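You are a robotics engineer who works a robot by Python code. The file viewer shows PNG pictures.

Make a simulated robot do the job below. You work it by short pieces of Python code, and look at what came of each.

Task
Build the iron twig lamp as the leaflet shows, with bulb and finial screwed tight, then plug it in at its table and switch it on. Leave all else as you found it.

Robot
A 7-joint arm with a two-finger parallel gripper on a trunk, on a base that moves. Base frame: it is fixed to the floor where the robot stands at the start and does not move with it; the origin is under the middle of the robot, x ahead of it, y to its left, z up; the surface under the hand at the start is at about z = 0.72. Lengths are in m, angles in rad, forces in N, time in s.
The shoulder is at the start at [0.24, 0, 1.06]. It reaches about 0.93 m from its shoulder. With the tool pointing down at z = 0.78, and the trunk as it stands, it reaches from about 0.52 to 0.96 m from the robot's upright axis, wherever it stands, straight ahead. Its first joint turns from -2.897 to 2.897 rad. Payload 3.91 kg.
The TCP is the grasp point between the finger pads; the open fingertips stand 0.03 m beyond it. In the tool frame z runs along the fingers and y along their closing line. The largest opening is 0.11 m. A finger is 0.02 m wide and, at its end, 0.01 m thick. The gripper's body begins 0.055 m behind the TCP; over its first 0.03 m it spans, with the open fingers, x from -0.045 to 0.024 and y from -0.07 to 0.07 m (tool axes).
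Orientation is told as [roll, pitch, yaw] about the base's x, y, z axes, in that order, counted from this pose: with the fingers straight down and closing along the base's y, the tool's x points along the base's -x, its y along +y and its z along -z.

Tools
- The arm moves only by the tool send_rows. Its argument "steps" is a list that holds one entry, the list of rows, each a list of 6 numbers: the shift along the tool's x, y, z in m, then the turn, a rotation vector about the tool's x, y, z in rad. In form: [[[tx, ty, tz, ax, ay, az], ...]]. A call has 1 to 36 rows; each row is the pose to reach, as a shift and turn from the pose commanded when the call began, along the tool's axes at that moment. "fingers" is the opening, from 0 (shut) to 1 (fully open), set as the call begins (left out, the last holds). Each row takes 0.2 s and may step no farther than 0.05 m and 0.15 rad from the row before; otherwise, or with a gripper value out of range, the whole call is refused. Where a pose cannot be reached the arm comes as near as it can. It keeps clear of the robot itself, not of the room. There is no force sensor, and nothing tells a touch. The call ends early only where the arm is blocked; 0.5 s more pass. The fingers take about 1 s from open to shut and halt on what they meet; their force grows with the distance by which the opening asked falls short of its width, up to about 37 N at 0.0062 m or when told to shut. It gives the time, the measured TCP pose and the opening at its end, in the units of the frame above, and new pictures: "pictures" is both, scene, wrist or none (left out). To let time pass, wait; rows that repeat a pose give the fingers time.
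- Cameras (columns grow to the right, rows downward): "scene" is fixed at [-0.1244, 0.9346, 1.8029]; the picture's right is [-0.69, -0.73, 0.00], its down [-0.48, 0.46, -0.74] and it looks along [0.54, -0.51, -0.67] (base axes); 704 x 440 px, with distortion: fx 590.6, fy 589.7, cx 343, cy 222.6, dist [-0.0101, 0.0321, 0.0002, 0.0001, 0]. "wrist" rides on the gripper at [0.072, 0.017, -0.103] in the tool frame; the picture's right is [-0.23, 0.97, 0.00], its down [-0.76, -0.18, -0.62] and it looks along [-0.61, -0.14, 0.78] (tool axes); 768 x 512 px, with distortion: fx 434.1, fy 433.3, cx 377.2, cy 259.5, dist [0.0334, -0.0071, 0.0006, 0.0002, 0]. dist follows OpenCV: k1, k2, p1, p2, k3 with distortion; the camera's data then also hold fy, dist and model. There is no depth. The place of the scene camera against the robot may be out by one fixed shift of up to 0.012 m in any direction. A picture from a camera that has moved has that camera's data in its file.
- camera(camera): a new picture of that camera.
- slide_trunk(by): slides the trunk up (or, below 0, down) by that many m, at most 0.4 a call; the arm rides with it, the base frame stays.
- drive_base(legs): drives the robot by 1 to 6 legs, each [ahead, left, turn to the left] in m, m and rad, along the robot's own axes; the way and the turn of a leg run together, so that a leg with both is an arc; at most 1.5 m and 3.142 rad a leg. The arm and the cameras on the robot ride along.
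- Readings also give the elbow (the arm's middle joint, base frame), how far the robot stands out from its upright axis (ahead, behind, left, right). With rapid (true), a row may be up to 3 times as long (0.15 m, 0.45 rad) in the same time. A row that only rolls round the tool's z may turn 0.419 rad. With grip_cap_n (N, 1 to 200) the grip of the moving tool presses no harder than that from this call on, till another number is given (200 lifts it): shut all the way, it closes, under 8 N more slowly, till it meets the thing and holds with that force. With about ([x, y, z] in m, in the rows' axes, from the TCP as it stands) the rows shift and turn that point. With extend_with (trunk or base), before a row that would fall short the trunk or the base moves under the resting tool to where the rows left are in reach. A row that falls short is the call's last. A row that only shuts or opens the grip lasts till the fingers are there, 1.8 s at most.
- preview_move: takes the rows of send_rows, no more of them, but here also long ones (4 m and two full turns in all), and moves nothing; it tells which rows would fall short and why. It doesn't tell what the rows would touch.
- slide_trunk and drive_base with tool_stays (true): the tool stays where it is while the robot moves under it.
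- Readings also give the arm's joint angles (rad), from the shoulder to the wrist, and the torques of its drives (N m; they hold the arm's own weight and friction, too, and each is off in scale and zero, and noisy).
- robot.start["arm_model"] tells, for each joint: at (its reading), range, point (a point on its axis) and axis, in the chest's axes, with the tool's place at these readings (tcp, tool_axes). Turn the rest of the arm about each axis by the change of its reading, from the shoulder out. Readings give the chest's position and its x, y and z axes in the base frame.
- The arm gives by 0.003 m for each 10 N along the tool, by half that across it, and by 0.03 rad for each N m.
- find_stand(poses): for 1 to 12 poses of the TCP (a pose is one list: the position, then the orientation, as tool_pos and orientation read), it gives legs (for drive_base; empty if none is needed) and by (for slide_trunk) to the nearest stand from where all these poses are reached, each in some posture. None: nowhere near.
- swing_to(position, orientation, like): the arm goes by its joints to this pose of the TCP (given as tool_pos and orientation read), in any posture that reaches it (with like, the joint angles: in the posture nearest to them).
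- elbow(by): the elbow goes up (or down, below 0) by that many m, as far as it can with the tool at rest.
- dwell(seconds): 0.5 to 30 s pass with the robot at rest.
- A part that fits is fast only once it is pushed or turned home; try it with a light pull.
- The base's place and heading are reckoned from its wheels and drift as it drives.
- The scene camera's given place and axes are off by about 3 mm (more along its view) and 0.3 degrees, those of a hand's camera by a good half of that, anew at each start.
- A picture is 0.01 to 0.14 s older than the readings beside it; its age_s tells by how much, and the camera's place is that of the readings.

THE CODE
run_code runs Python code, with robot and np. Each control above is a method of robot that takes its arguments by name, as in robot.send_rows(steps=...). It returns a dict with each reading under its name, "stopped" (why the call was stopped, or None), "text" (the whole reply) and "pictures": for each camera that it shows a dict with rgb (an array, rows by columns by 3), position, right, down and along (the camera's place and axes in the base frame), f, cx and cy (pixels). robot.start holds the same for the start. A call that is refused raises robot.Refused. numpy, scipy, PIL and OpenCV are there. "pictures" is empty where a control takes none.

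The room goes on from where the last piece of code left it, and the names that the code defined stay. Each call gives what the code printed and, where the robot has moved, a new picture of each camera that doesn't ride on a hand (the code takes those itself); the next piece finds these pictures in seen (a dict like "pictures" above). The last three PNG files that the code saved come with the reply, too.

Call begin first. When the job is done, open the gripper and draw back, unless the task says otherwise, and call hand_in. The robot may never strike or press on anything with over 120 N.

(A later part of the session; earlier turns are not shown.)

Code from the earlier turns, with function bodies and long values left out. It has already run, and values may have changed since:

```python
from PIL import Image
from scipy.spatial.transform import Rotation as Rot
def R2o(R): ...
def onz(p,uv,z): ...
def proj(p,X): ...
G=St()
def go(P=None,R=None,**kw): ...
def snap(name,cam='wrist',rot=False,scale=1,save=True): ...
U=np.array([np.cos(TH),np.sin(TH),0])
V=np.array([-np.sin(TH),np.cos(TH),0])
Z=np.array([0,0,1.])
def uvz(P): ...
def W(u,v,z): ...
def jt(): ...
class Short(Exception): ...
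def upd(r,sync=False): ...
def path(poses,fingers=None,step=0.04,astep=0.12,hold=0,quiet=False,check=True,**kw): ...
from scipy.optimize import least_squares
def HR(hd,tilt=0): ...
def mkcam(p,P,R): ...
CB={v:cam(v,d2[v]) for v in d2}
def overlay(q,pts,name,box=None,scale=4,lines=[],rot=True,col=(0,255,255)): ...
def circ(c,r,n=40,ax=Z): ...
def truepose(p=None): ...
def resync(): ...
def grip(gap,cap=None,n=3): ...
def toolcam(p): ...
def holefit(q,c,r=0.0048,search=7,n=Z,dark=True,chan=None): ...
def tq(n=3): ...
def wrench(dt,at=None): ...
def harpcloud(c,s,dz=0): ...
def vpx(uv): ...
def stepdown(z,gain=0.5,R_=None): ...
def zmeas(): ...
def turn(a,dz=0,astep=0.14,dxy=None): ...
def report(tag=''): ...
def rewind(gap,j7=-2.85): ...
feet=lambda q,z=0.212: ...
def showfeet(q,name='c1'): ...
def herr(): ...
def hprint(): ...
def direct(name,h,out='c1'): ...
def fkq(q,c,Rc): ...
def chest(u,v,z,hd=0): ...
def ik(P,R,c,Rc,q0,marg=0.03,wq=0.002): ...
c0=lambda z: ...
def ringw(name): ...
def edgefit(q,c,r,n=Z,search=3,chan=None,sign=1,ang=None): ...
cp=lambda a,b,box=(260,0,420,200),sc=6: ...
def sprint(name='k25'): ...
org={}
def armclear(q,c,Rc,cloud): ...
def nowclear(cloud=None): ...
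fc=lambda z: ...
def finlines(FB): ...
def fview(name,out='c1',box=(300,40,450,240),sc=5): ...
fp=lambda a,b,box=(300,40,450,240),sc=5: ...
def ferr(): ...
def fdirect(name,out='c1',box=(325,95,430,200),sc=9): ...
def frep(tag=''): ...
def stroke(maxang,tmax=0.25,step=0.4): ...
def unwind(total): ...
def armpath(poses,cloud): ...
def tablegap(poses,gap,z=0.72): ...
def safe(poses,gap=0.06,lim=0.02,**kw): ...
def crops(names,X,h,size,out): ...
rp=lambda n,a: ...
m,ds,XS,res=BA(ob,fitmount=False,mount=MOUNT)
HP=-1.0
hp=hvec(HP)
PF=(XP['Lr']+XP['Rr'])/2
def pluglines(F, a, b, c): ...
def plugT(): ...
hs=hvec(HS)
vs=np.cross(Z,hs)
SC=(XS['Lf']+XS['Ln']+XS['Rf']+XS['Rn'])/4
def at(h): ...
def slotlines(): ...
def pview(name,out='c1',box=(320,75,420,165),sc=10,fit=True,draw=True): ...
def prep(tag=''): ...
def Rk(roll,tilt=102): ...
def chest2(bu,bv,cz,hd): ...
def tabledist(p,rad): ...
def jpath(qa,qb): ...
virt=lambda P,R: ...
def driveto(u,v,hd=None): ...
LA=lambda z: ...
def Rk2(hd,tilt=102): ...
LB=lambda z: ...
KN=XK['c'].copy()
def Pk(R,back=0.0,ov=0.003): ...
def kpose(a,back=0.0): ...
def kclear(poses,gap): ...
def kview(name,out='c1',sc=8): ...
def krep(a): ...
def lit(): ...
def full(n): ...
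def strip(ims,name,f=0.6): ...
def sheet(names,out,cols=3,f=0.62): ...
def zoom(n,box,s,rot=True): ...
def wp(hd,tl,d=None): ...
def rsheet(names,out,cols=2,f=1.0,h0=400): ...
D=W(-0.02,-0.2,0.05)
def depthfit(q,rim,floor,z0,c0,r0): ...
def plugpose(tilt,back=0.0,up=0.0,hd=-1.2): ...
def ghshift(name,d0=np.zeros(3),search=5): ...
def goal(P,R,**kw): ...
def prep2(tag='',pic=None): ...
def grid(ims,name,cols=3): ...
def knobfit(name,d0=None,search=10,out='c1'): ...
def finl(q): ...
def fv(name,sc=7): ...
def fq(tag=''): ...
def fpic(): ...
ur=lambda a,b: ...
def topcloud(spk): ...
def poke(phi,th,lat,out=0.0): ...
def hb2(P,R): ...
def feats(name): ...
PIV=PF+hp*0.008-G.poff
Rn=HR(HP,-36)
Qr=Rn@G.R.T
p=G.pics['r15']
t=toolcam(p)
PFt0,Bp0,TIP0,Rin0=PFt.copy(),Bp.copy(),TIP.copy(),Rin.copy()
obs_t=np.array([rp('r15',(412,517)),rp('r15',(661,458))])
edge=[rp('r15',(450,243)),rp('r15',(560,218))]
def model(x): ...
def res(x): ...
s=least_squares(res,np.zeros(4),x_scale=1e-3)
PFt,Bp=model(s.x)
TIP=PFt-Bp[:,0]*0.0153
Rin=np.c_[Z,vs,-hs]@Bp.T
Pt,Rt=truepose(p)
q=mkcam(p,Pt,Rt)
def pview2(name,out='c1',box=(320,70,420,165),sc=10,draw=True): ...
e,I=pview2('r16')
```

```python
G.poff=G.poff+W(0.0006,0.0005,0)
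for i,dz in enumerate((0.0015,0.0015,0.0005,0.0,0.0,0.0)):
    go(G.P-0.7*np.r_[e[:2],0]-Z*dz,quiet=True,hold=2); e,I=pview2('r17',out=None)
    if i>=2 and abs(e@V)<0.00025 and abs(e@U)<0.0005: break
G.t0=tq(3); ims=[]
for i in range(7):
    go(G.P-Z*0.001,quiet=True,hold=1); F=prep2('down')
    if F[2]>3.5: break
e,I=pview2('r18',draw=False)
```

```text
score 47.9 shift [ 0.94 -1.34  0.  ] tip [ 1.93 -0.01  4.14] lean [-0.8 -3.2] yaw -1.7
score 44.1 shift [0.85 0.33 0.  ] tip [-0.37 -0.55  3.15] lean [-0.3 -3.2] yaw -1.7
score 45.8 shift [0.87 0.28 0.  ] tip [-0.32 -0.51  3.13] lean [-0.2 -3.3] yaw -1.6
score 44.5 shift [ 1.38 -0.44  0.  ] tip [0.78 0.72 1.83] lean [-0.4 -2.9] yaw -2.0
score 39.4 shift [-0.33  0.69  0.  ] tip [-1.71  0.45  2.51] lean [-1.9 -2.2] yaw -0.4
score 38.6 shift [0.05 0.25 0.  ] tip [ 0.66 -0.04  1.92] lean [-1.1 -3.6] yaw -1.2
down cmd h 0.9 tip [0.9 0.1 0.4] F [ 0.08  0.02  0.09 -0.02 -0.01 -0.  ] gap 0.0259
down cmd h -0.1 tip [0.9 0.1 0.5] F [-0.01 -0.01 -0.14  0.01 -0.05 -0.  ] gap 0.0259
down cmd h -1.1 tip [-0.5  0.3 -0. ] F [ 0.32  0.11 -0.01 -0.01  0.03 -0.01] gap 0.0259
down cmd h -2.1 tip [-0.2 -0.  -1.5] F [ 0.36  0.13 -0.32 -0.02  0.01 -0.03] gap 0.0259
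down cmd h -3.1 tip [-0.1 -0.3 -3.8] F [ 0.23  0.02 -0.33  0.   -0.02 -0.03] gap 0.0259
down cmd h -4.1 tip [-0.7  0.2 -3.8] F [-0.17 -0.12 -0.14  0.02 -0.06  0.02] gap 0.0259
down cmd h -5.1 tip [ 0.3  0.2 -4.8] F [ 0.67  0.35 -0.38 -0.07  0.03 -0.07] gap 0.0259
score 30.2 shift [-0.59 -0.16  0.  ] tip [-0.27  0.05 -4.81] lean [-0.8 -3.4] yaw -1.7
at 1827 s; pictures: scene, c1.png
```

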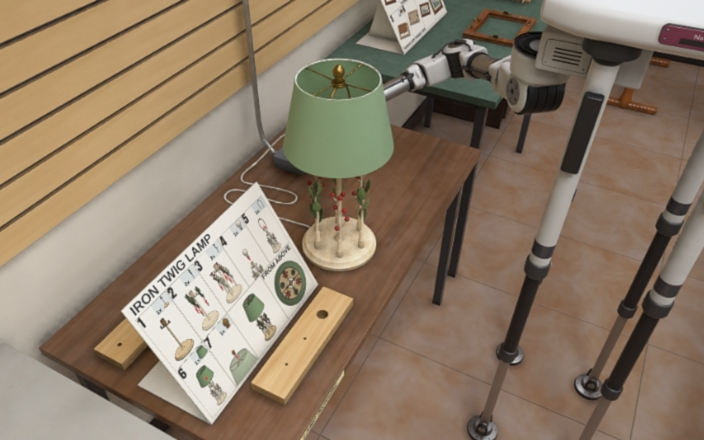

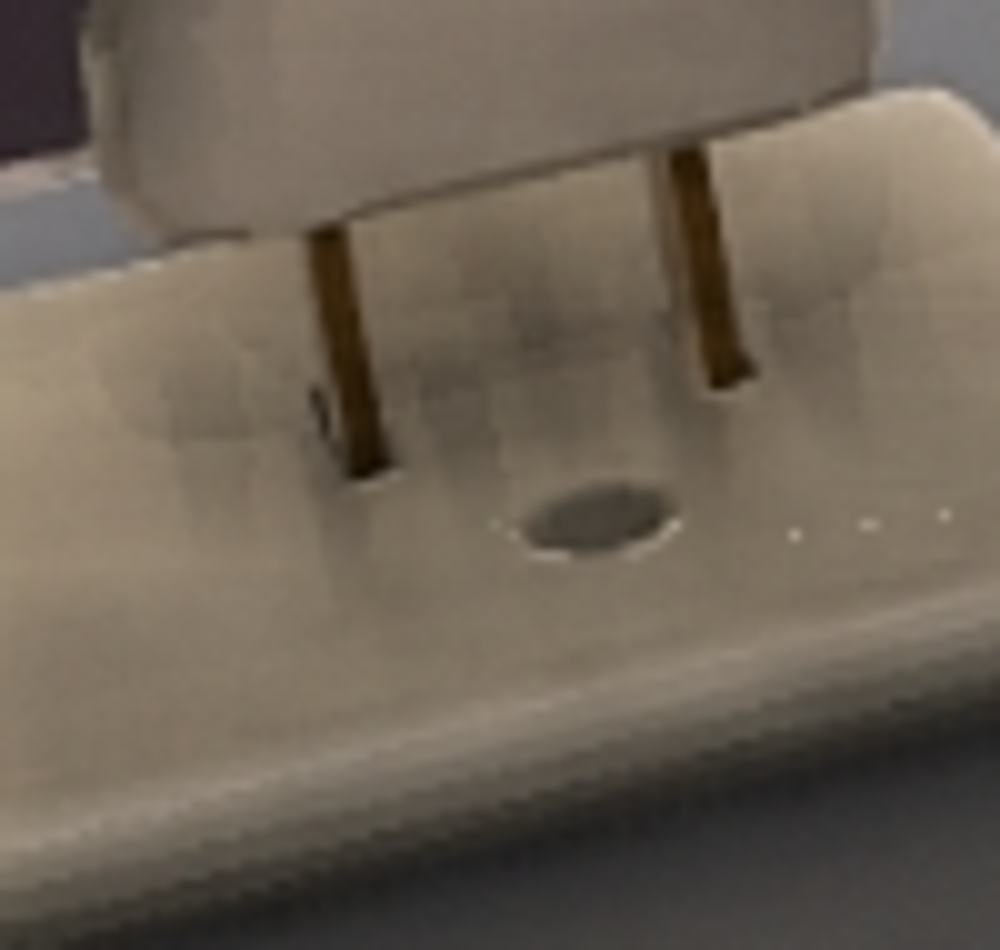

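```python
ims=[]
for i in range(14):
    go(G.P-Z*0.002,step=0.001,quiet=True,hold=1); F=prep2('push')
    if F[2]>28: break
zc=truepose()[0][2]; a=ims[-1]; ims=[a]
go(np.r_[G.P[:2],zc],step=0.003,quiet=True,hold=1); prep2('ease')
for i in range(2):
    go(G.P+Z*0.001,quiet=True,hold=1); F=prep2('pull')
    if F[2]<-4: break
go(np.r_[G.P[:2],zc-0.009],step=0.002,quiet=True,hold=1); prep2('push')
go(np.r_[G.P[:2],zc-0.001],step=0.003,quiet=True,hold=1); prep2('ease')
grid(ims,'c1',3)
```

```text
push cmd h -7.1 tip [ 0.5  0.1 -7.6] F [ 0.7   0.15 -0.32 -0.02  0.04 -0.02] gap 0.0259
push cmd h -9.1 tip [ 1.   0.9 -8.7] F [ 1.08  0.16 -0.76 -0.03 -0.02 -0.04] gap 0.0258
push cmd h -11.1 tip [  0.5  -0.2 -10.6] F [ 0.92 -0.13 -0.17  0.01  0.09  0.01] gap 0.0258
push cmd h -13.1 tip [  0.3   0.3 -11.7] F [-0.38 -0.35  0.68  0.05  0.04  0.06] gap 0.0258
push cmd h -15.1 tip [  0.1   0.3 -14.2] F [ 0.41  0.2  -0.77 -0.02 -0.1  -0.05] gap 0.0258
push cmd h -17.1 tip [  0.8  -0.  -15. ] F [0.88 0.03 4.08 0.   0.32 0.01] gap 0.0258
push cmd h -19.1 tip [  1.5   0.5 -15.4] F [ 0.09 -0.11  8.45  0.01  0.37  0.04] gap 0.0259
push cmd h -21.1 tip [  1.6   0.5 -15.4] F [ 0.71  0.04 13.27 -0.03  0.89 -0.06] gap 0.0256
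push cmd h -23.1 tip [  1.5   0.2 -15.4] F [ 1.03 -0.21 17.95 -0.01  1.27 -0.02] gap 0.0254
push cmd h -25.1 tip [  0.9   0.4 -16. ] F [ 0.74 -0.17 23.82 -0.05  1.86 -0.04] gap 0.0254
push cmd h -27.1 tip [  0.4  -0.1 -14.9] F [ 0.35 -0.12 27.67 -0.03  2.01 -0.1 ] gap 0.0254
push cmd h -29.1 tip [  0.8   0.3 -15.4] F [-0.   -0.15 32.   -0.02  2.3  -0.1 ] gap 0.0259
ease cmd h -16.1 tip [  0.5   0.1 -15.2] F [-0.11  0.15  4.57 -0.01  0.05 -0.06] gap 0.0259
pull cmd h -15.1 tip [  0.5   0.1 -15.2] F [ 0.4   0.13  3.03 -0.02  0.09 -0.02] gap 0.0259
pull cmd h -14.1 tip [  0.5   0.1 -15.2] F [ 2.92  1.13  1.35 -0.04 -0.04 -0.13] gap 0.0259
push cmd h -25.1 tip [  0.4   0.9 -15.9] F [ 0.8   0.16 25.63 -0.03  1.83 -0.09] gap 0.0259
ease cmd h -17.1 tip [  0.8   0.5 -15.4] F [-0.23  0.26  7.67 -0.02  0.28 -0.07] gap 0.0259
at 1851 s; pictures: scene, c1.png
```

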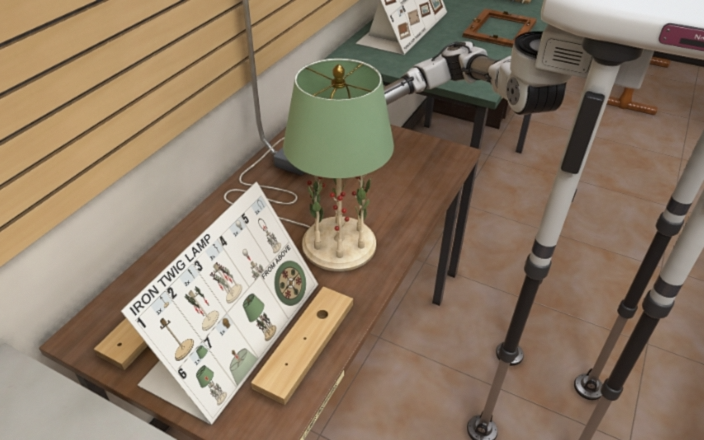

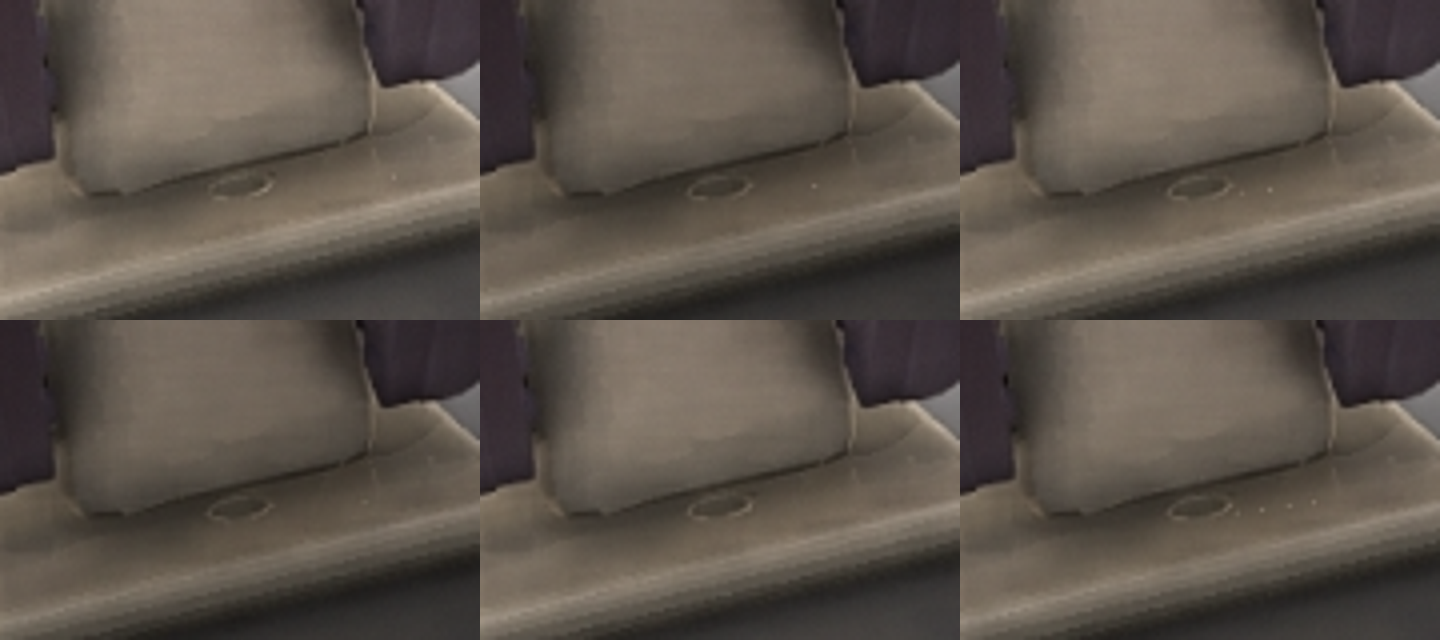

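```python
ims=[]
go(G.P+Z*0.003,step=0.001,quiet=True,hold=1); prep2('ease')
for i in range(4):
    go(G.P+Z*0.0007,quiet=True,hold=1); F=prep2('pull')
    if F[2]<-3.5: break
go(np.r_[G.P[:2],zc-0.007],step=0.002,quiet=True,hold=1); prep2('push')
go(np.r_[G.P[:2],zc-0.0003],step=0.003,quiet=True,hold=1); prep2('ease')
grip(0.045,n=5); go(G.P+Z*0.003,quiet=True,hold=1)
safe([(G.P-G.R[:,2]*0.04,G.R)],gap=0.045,step=0.01,quiet=True); snap('r19',save=False)
grid(ims,'c1',3); overlay(toolcam(G.pics['r19']),[],'c2',box=(280,20,460,200),scale=4);
```

```text
ease cmd h -14.1 tip [ -0.1   0.9 -15.2] F [ 3.14  1.28 -2.11 -0.04 -0.06 -0.05] gap 0.0259
pull cmd h -13.4 tip [ -0.1   0.9 -15.1] F [ 3.35  1.73 -2.06 -0.11 -0.06 -0.14] gap 0.0259
pull cmd h -12.7 tip [  0.6   1.2 -15.6] F [-2.22  0.46 -9.19 -0.01 -1.02 -0.07] gap 0.0259
push cmd h -23.1 tip [  0.1  -0.2 -15. ] F [-1.32 -0.32 17.66  0.01  1.29  0.02] gap 0.0259
ease cmd h -16.4 tip [  1.1   0.8 -15.4] F [-0.56  0.67  4.27 -0.05  0.12 -0.07] gap 0.0259
gap asked 0.045 got 0.0447 None
hand 0.079->0.079 arm 0.088->0.088 table [0.1071 0.1434 0.0589 0.0589 0.0709 0.1114]
at 1862 s; pictures: scene, c1.png, c2.png
```

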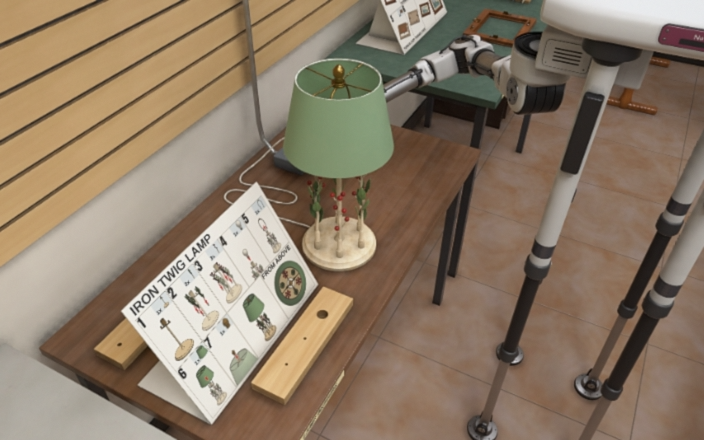

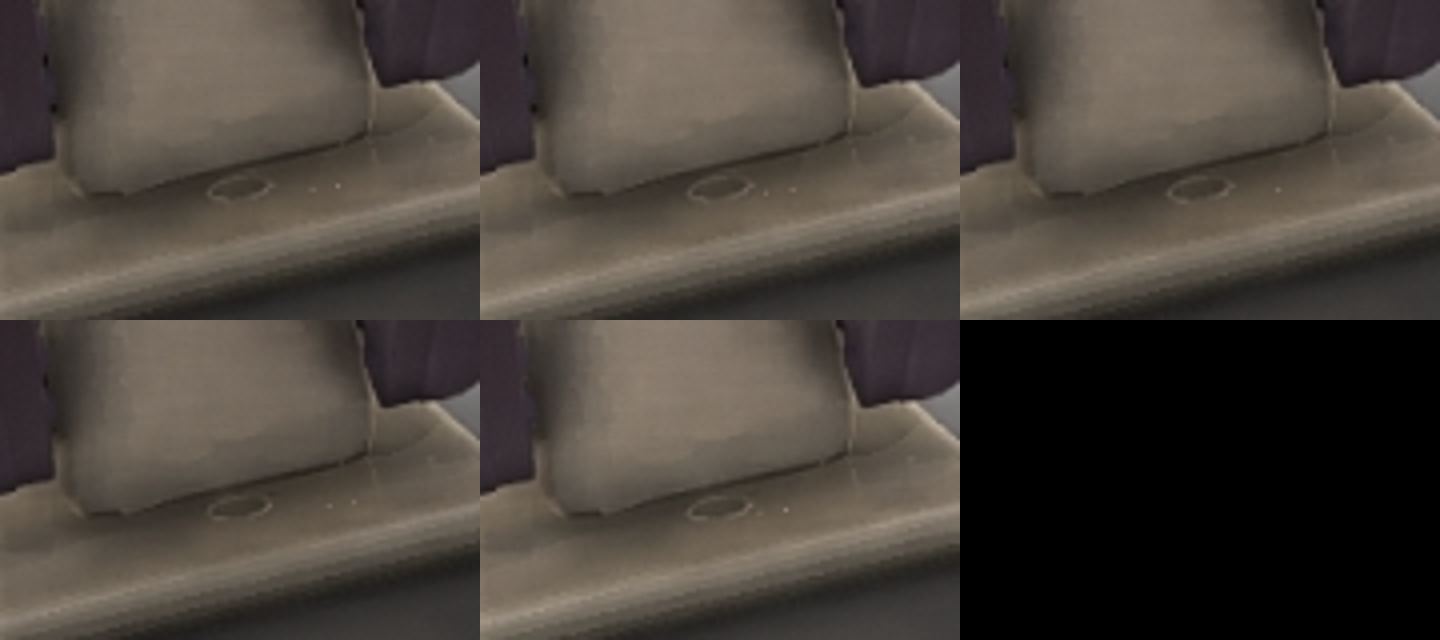

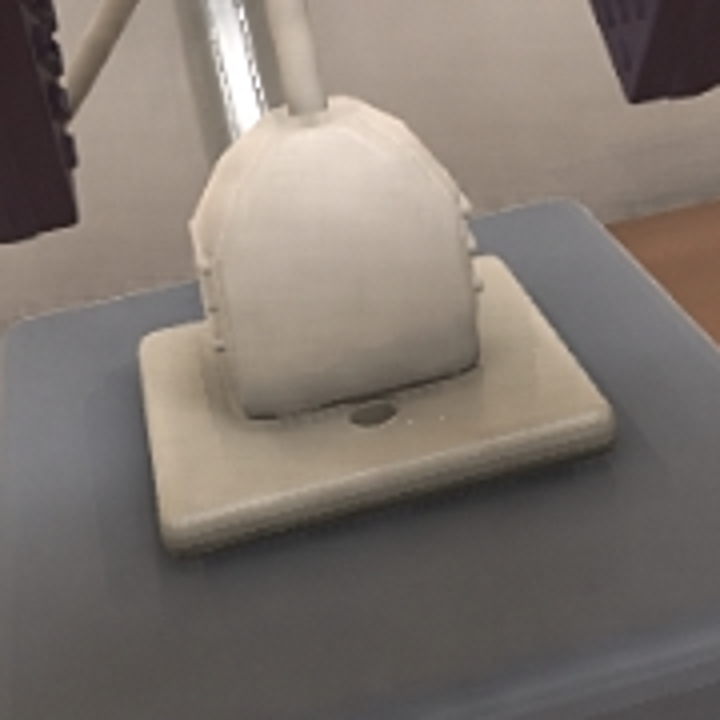

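```python
names=[]
for P_,R_ in [(W(0.92,-0.40,0.87),HR(20,35)),(W(0.99,-0.45,0.84),HR(70,30)),(W(1.04,-0.44,0.84),HR(115,15))]:
    try:
        safe([(P_,R_)],gap=0.045,step=0.02,astep=0.08,quiet=True); jt(); n='bx%d'%len(names); snap(n,save=False); names.append(n)
    except Short as e: print(e); break
rsheet(names,'c1')
```

```text
hand 0.089->0.209 arm 0.112->0.199 table [0.1324 0.1682 0.083  0.0832 0.0977 0.1382]
q [ 1.157  1.717 -1.962  1.936  1.169 -0.623  0.675] elbow uvz [ 0.5482 -0.639   1.1849] roll room [3.142, -4.363]
hand 0.217->0.334 arm 0.226->0.265 table [0.1556 0.1814 0.089  0.089  0.1437 0.1803]
q [ 0.96   1.424 -1.733  1.173  1.984 -1.107 -1.141] elbow uvz [ 0.6022 -0.5927  1.0927] roll room [4.538, -1.92]
hand 0.336->0.355 arm 0.182->0.182 table [0.156  0.1813 0.0875 0.0884 0.1455 0.1818]
q [ 0.447  1.435 -1.695  0.415  1.869 -1.515 -2.049] elbow uvz [ 0.7056 -0.4437  1.0995] roll room [5.061, -0.873]
at 1869 s; pictures: scene, c1.png
```

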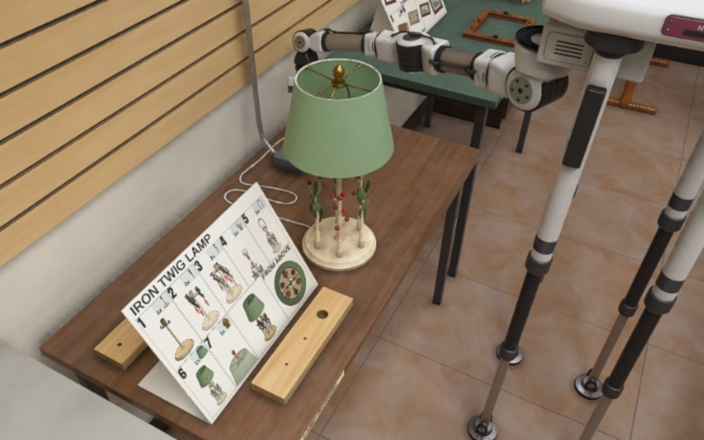

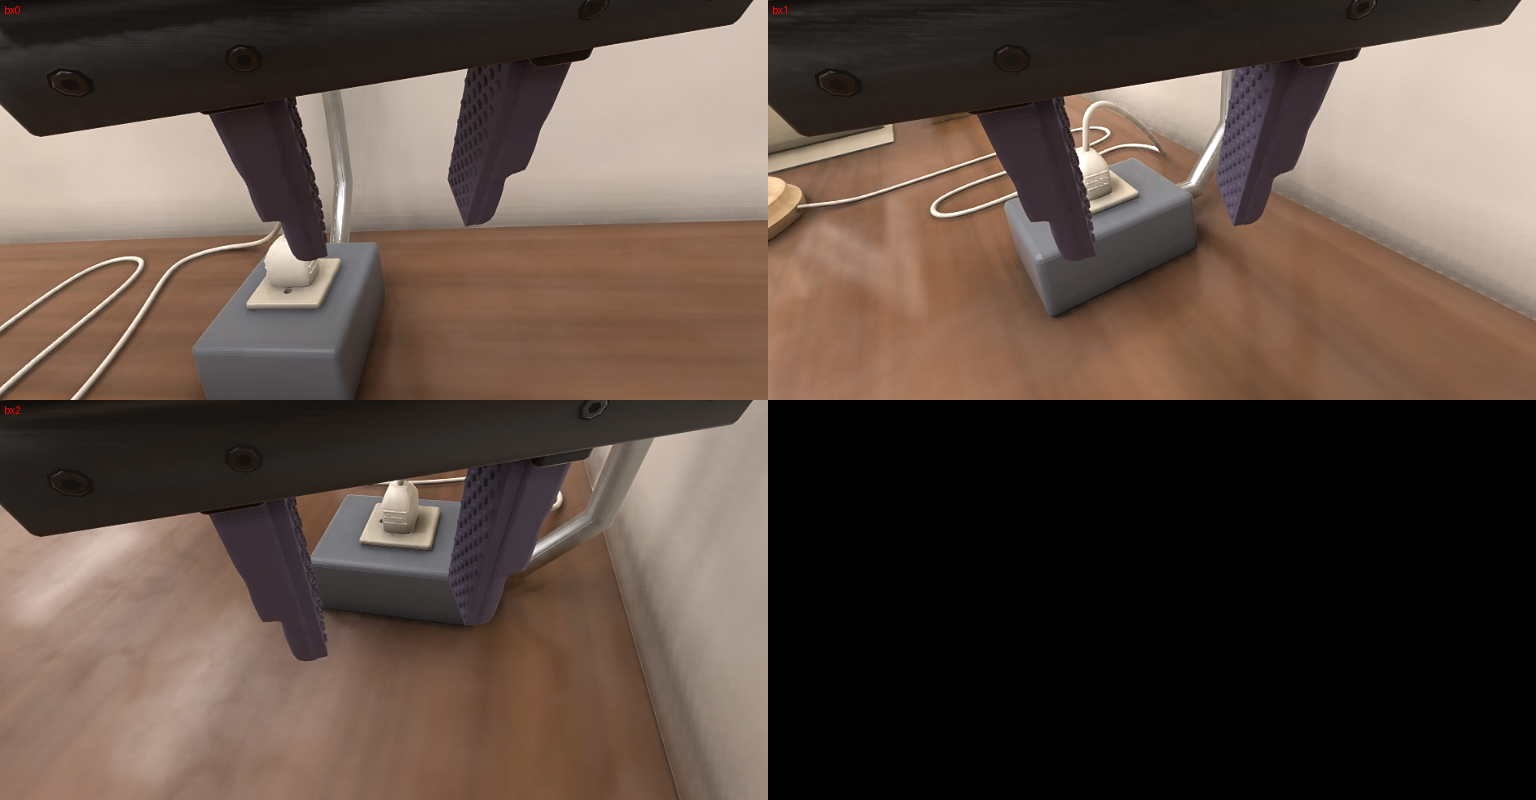

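```python
for P_,R_ in [(W(0.99,-0.45,0.85),HR(70,30)),(W(0.92,-0.42,0.90),HR(20,40)),(W(0.92,-0.44,1.03),HR(25,65)),(W(0.90,-0.454,1.163),HR(42,90))]:
    safe([(P_,R_)],gap=0.045,step=0.025,astep=0.08,quiet=True); jt()
driveto(0.07,-0.25); driveto(0,0,hd=-42); driveto(0.04,0.05); driveto(0.02,0.352)
upd(robot.slide_trunk(by=float(0.96-G.r['chest position'][2]))); resync(); print(G.r['chest position'],uvz(G.P)); jt()
grip(0.04)
safe([(Pk(Rk(0),0.135),Rk(0))],gap=0.04,step=0.02,hold=2); jt(); G.kd=np.zeros(3); knobfit('z0');
```

```text
hand 0.330->0.330 arm 0.214->0.265 table [0.165  0.1819 0.0888 0.0891 0.1537 0.1903]
q [ 0.967  1.452 -1.73   1.197  1.995 -1.108 -1.121] elbow uvz [ 0.6025 -0.5995  1.0968] roll room [4.538, -1.92]
hand 0.228->0.228 arm 0.222->0.222 table [0.1677 0.194  0.1017 0.1019 0.1551 0.1919]
q [ 1.25   1.721 -1.906  1.974  1.155 -0.581  0.642] elbow uvz [ 0.5159 -0.6567  1.185 ] roll room [3.142, -4.712]
hand 0.228->0.247 arm 0.233->0.268 table [0.2142 0.2478 0.1603 0.1602 0.1849 0.2247]
q [ 1.489  1.702 -1.733  2.072  1.096 -0.272  0.557] elbow uvz [ 0.4391 -0.6767  1.1907] roll room [3.142, -3.491]
hand 0.249->0.283 arm 0.267->0.267 table [0.3189 0.364  0.2986 0.2983 0.2577 0.2986]
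q [ 1.522  1.182 -1.241  1.957  2.115 -0.588 -0.719] elbow uvz [ 0.4215 -0.6632  1.02  ] roll room [4.189, -2.443]
base [ 0.073 -0.252  0.   ] 0.4 None TCP [ 0.845 -0.374  1.163] elbow [ 0.37 -0.58  1.02]
base [ 0.073 -0.251  0.   ] -41.9 None TCP [ 0.558 -0.862  1.163] elbow [ 0.07 -0.69  1.02]
base [0.04  0.051 0.   ] -41.7 None TCP [ 0.527 -0.556  1.164] elbow [ 0.03 -0.39  1.02]
base [0.025 0.36  0.   ] -42.0 None TCP [ 0.51  -0.253  1.163] elbow [ 0.02 -0.08  1.02]
[0.0357, 0.2931, 0.9617] [ 0.5117 -0.2536  0.9785]
q [ 1.52   1.18  -1.241  1.957  2.112 -0.586 -0.719] elbow uvz [ 0.0165 -0.0862  0.8352] roll room None
gap asked 0.04 got 0.0398 None
hand 0.052->0.052 arm 0.221->0.221 table [0.2344 0.2825 0.249  0.2491 0.1526 0.1865]
t=1894.4 pos [0.5055 0.1103 1.0028] ori [-3.134 -1.364 -2.817] gap 0.0398 err mm [-3.3 -0.6 -1.3] aerr [-0.002  0.002  0.003] stop None
q [ 1.702  1.6   -1.581  2.538  1.972  0.255 -0.403] elbow uvz [-0.0452 -0.0602  0.9733] roll room [4.363, -1.396]
at 1894 s; pictures: scene, c1.png
```

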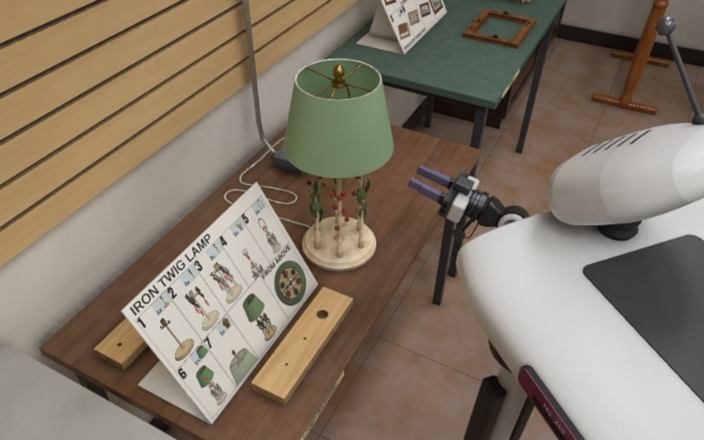

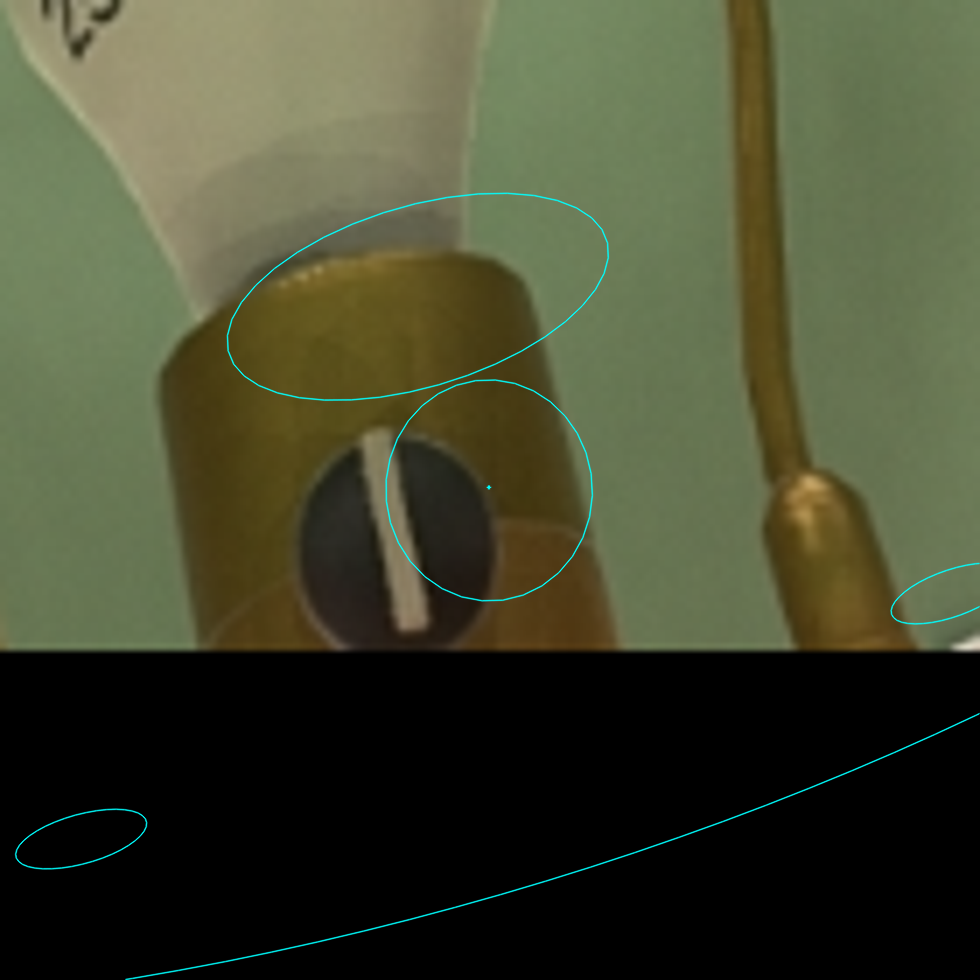

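```python
safe([wp(0,90,D)],gap=0.04,step=0.025,quiet=True); jt()
c=np.array(G.r['chest position']); Rc=np.array(G.r['chest axes']).T
qa=np.array(G.r['joint angles']); qb,e,pts=ik(G.P,G.R,c,Rc,np.array([1.576,1.819,-1.686,1.943,0.62,0.449,1.11])); o_=jpath(qa,qb)
print(qb.round(2),e,o_.min(0).round(3),o_.max(0)[5:].round(3))
if o_[:,0].min()>0.06 and o_[:,2:5].min()>0.03:
    r=upd(robot.swing_to(position=[float(x) for x in G.P],orientation=[float(x) for x in R2o(G.R)],like=[float(x) for x in qb]),sync=True); print(r['stopped']); resync(); jt()
    safe([wp(0,90,D),(Pk(Rk(0),0.135),Rk(0))],gap=0.04,step=0.02,hold=2); jt(); knobfit('z1');
```

```text
hand 0.052->0.128 arm 0.224->0.277 table [0.2407 0.2875 0.2555 0.2555 0.1535 0.1868]
q [ 1.499  1.147 -1.182  1.925  2.1   -0.663 -0.71 ] elbow uvz [ 0.025  -0.0826  0.8245] roll room [4.189, -2.443]
[ 1.59  1.83 -1.69  1.93  0.62  0.47  1.12] 9.728981427374843e-07 [ 0.131  0.258  0.427  0.272  0.131  0.503 -0.33   0.98 ] [ 0.511 -0.259  1.013]
solution.py:74: UserWarning: Gimbal lock detected. Setting third angle to zero since it is not possible to uniquely determine all angles.
None
q [ 1.592  1.82  -1.679  1.932  0.593  0.456  1.136] elbow uvz [-0.0078 -0.0794  1.047 ] roll room None
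hand 0.052->0.052 arm 0.221->0.221 table [0.2407 0.2874 0.2555 0.2555 0.1533 0.1865]
t=1902.3 pos [0.506  0.1112 1.0053] ori [ 3.137 -1.362 -2.804] gap 0.0398 err mm [-2.8  0.3  1.2] aerr [0.001 0.001 0.004] stop None
q [ 1.689  1.299 -1.477  2.539  0.564 -0.112  0.904] elbow uvz [-0.0343 -0.0583  0.8688] roll room [3.142, -4.887]
at 1902 s; pictures: scene, c1.png
```

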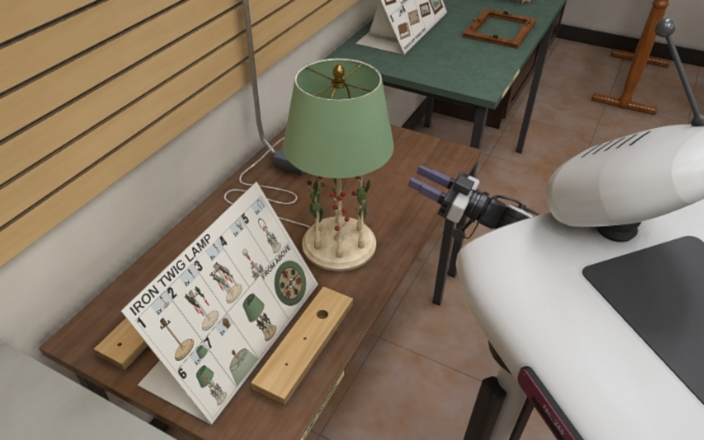

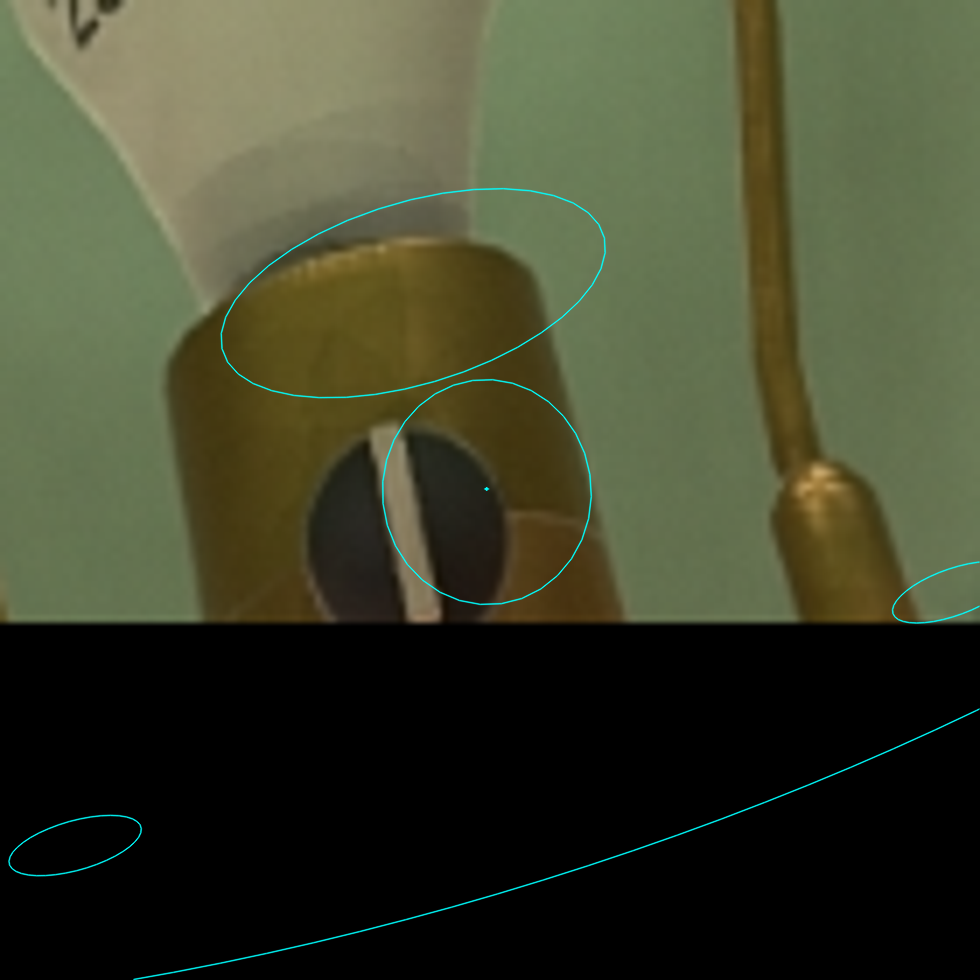

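```python
X=onz(CB['z1'],rp('z1',(407,540)),KN[2]+0.0003); G.kd=KN-X; G.kd[2]=0; print(uvz(G.kd)*1000)
KOFF0=G.koff.copy()
path([(Pk(Rk(0),0.075)-G.kd,Rk(0))],step=0.015,hold=2); a=knobfit('z2',out=None)
path([(Pk(Rk(0),0.045)-G.kd,Rk(0))],step=0.012,hold=2); b=knobfit('z3',out=None); jt()
Image.fromarray(np.hstack([a[:,100:880],b[:,100:880]])).save('c1.png')
```

```text
[-6.143  -6.4671  0.    ]
t=1903.8 pos [0.567  0.1388 1.0051] ori [ 3.136 -1.362 -2.804] gap 0.0398 err mm [-2.3  0.4  1. ] aerr [0.001 0.001 0.003] stop None
t=1904.9 pos [0.5941 0.1487 1.0047] ori [ 3.137 -1.362 -2.804] gap 0.0398 err mm [-3.6  0.6  0.6] aerr [0.001 0.001 0.004] stop None
q [ 1.311  1.157 -1.393  2.403  0.449 -0.342  0.869] elbow uvz [ 0.0826 -0.1143  0.8184] roll room [3.142, -3.84]
at 1905 s; pictures: scene, c1.png
```

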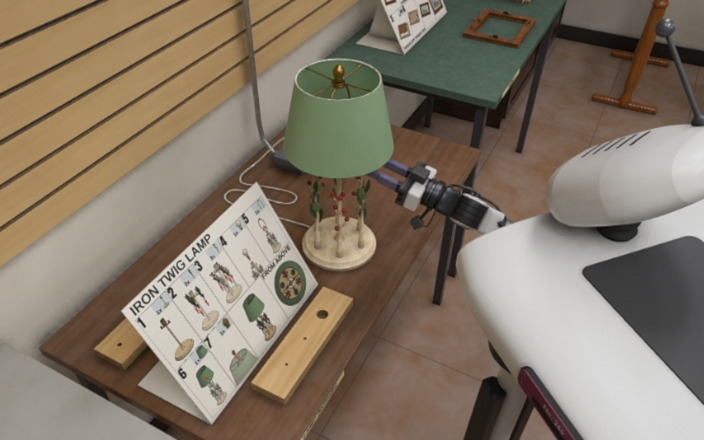

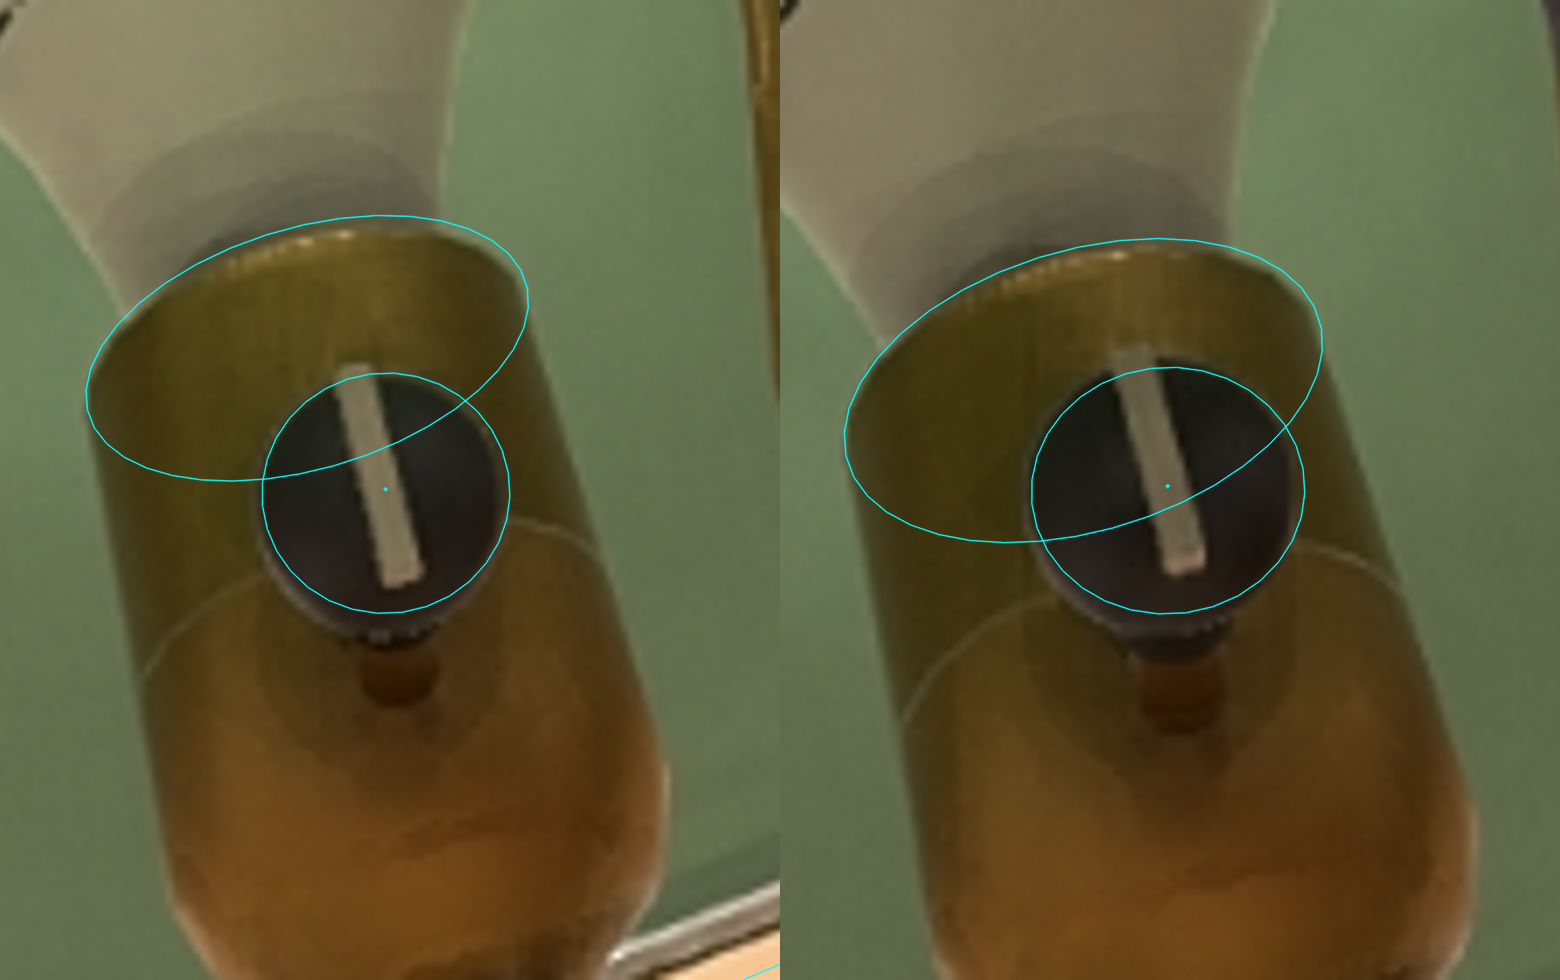

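```python
G.koff=-G.kd+W(0.0015,0,-0.0012)
grip(0.028)
path([kpose(0,0.025),kpose(-35,0.02),kpose(-35,0.012)],step=0.008,astep=0.08,hold=2)
path([kpose(-35)],step=0.004,hold=2); p=snap('z4',save=False); Pt,Rt=truepose(p); print((uvz(Pt+G.kd+Rt@np.array([0,0.0007,0.027])-KN)*1000).round(1))
Image.fromarray(np.hstack([overlay(toolcam(G.pics[n]),[[0,0.0007,0.027]],None,box=(310,110,450,230),scale=5,lines=[circ(np.array([0,0.0007,0.027]),0.008,33,G.R.T@U)]) for n in ('z4','w6')])).save('c1.png')
```

```text
gap asked 0.028 got 0.0278 None
t=1909.0 pos [0.6308 0.1564 1.0005] ori [-2.026 -0.882  2.469] gap 0.0278 err mm [-2.3  1.8 -0.4] aerr [0.003 0.002 0.003] stop None
t=1910.1 pos [0.6429 0.1582 1.0012] ori [-2.027 -0.882  2.472] gap 0.0278 err mm [-1.5 -0.3  0.3] aerr [0.003 0.002 0.005] stop None
[ 1.5  0.2 -1.2]
at 1910 s; pictures: scene, c1.png
```

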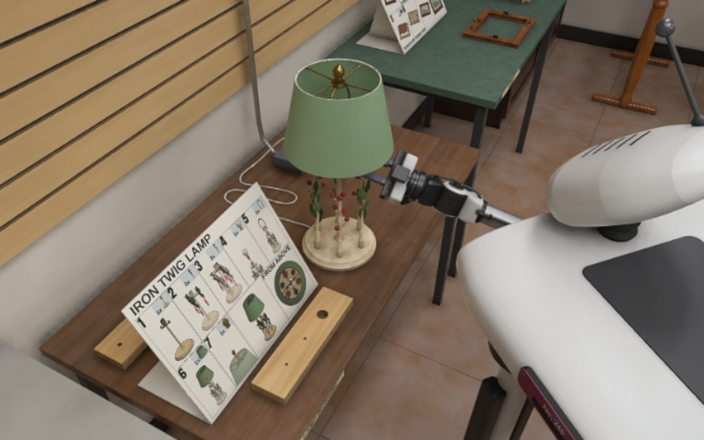

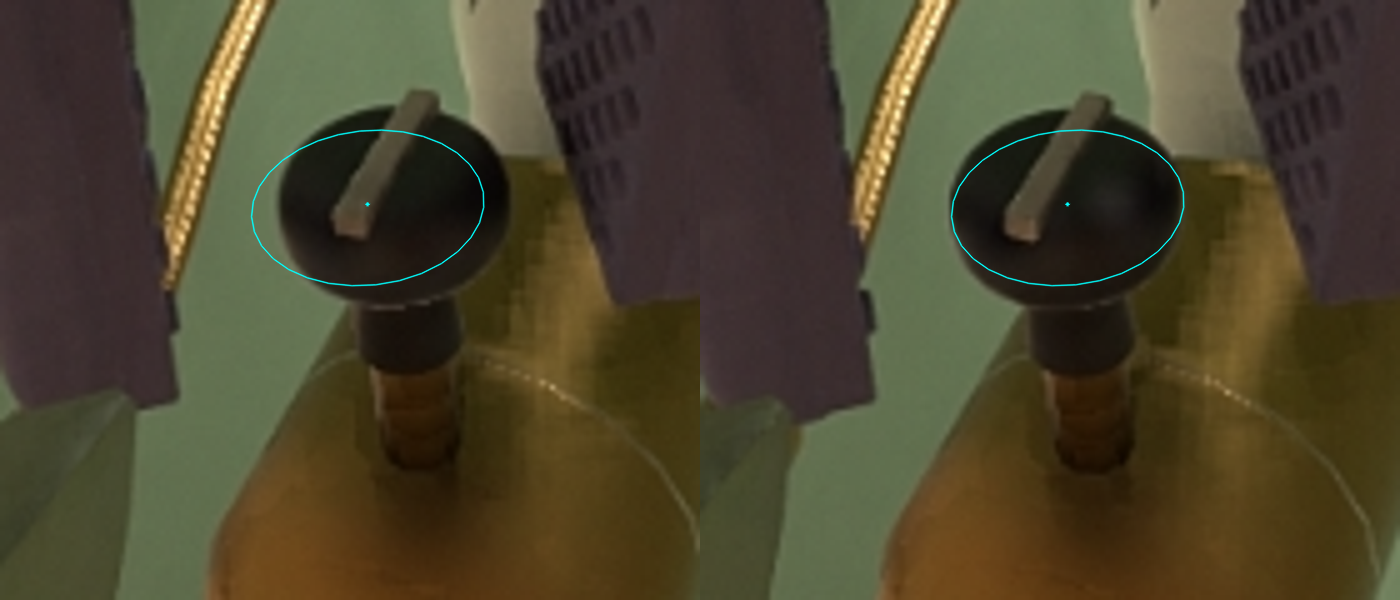

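```python
G.koff=G.koff-G.R[:,1]*0.0018; path([kpose(-35)],hold=2,quiet=True)
G.t0=tq(3); grip(0.0,cap=22,n=5); ims=[]
krep(-35)
for a in (-15,5,20):
    path([kpose(a)],astep=0.06,hold=1,quiet=True); F=krep(a)
print(lit()); grip(0.026,n=4)
path([kpose(a) for a in (5,-10,-20)],astep=0.08,hold=2,quiet=True); G.t0=tq(2); grip(0.0,cap=22,n=5); krep(-20)
for a in (0,12,18,23):
    path([kpose(a)],astep=0.06,hold=1,quiet=True); F=krep(a); print(G.r['joint torques'][6],lit())
grid(ims,'c1',3); snap('z5',rot=True,scale=1.5);
```

```text
gap asked 0.0 got 0.0151 None
-35 F [ 0.15 -0.67 -0.29  0.15 -0.54 -0.08] mid [ 7.4  6.5 -0.2] gap 0.0151 [0.148 0.002 0.586]
-15 F [ 3.66 -3.53  7.85 -0.4   1.23  0.72] mid [7.9 6.7 0.4] gap 0.0151 [ 0.25  -0.147  0.695]
5 F [ 8.48 -8.34 14.26 -0.56  2.36  1.74] mid [7.7 6.4 0.4] gap 0.0151 [ 0.312 -0.335  0.808]
20 F [ 9.02 -6.86 15.13 -0.23  2.82  1.59] mid [7.  7.7 0.7] gap 0.0151 [ 0.316 -0.494  0.948]
(array([110.8, 129.3,  97.3]), array([81. , 94.1, 65.6]))
gap asked 0.026 got 0.0262 None
gap asked 0.0 got 0.0154 None
-20 F [ 0.7   0.09 -0.2   0.16 -0.37 -0.21] mid [ 6.9  6.3 -1. ] gap 0.0154 [ 0.23  -0.105  0.653]
0 F [ 3.98 -2.52  5.06 -0.07  0.86  0.39] mid [6.8 6.9 0.6] gap 0.0154 [ 0.3   -0.283  0.763]
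-0.01 (array([111. , 129.6,  97.4]), array([81.2, 94.3, 65.6]))
12 F [ 3.98 -2.55  7.53 -0.15  1.58  0.94] mid [ 7.2  7.8 -1.1] gap 0.0154 [ 0.309 -0.407  0.878]
-0.03 (array([110.8, 129.4,  97.3]), array([80.9, 93.8, 65.4]))
18 F [ 4.96 -3.51 11.22 -0.27  2.22  1.12] mid [ 6.8  7.  -0.2] gap 0.0154 [ 0.323 -0.469  0.923]
0.14 (array([111. , 129.6,  97.4]), array([80.9, 94.2, 65.5]))
23 F [ 6.24 -5.13 12.84 -0.21  2.46  1.29] mid [6.9 6.8 0.6] gap 0.0154 [ 0.312 -0.524  0.965]
0.14 (array([110.9, 129.5,  97.4]), array([81. , 94.1, 65.4]))
at 1934 s; pictures: scene, c1.png, z5.png
```

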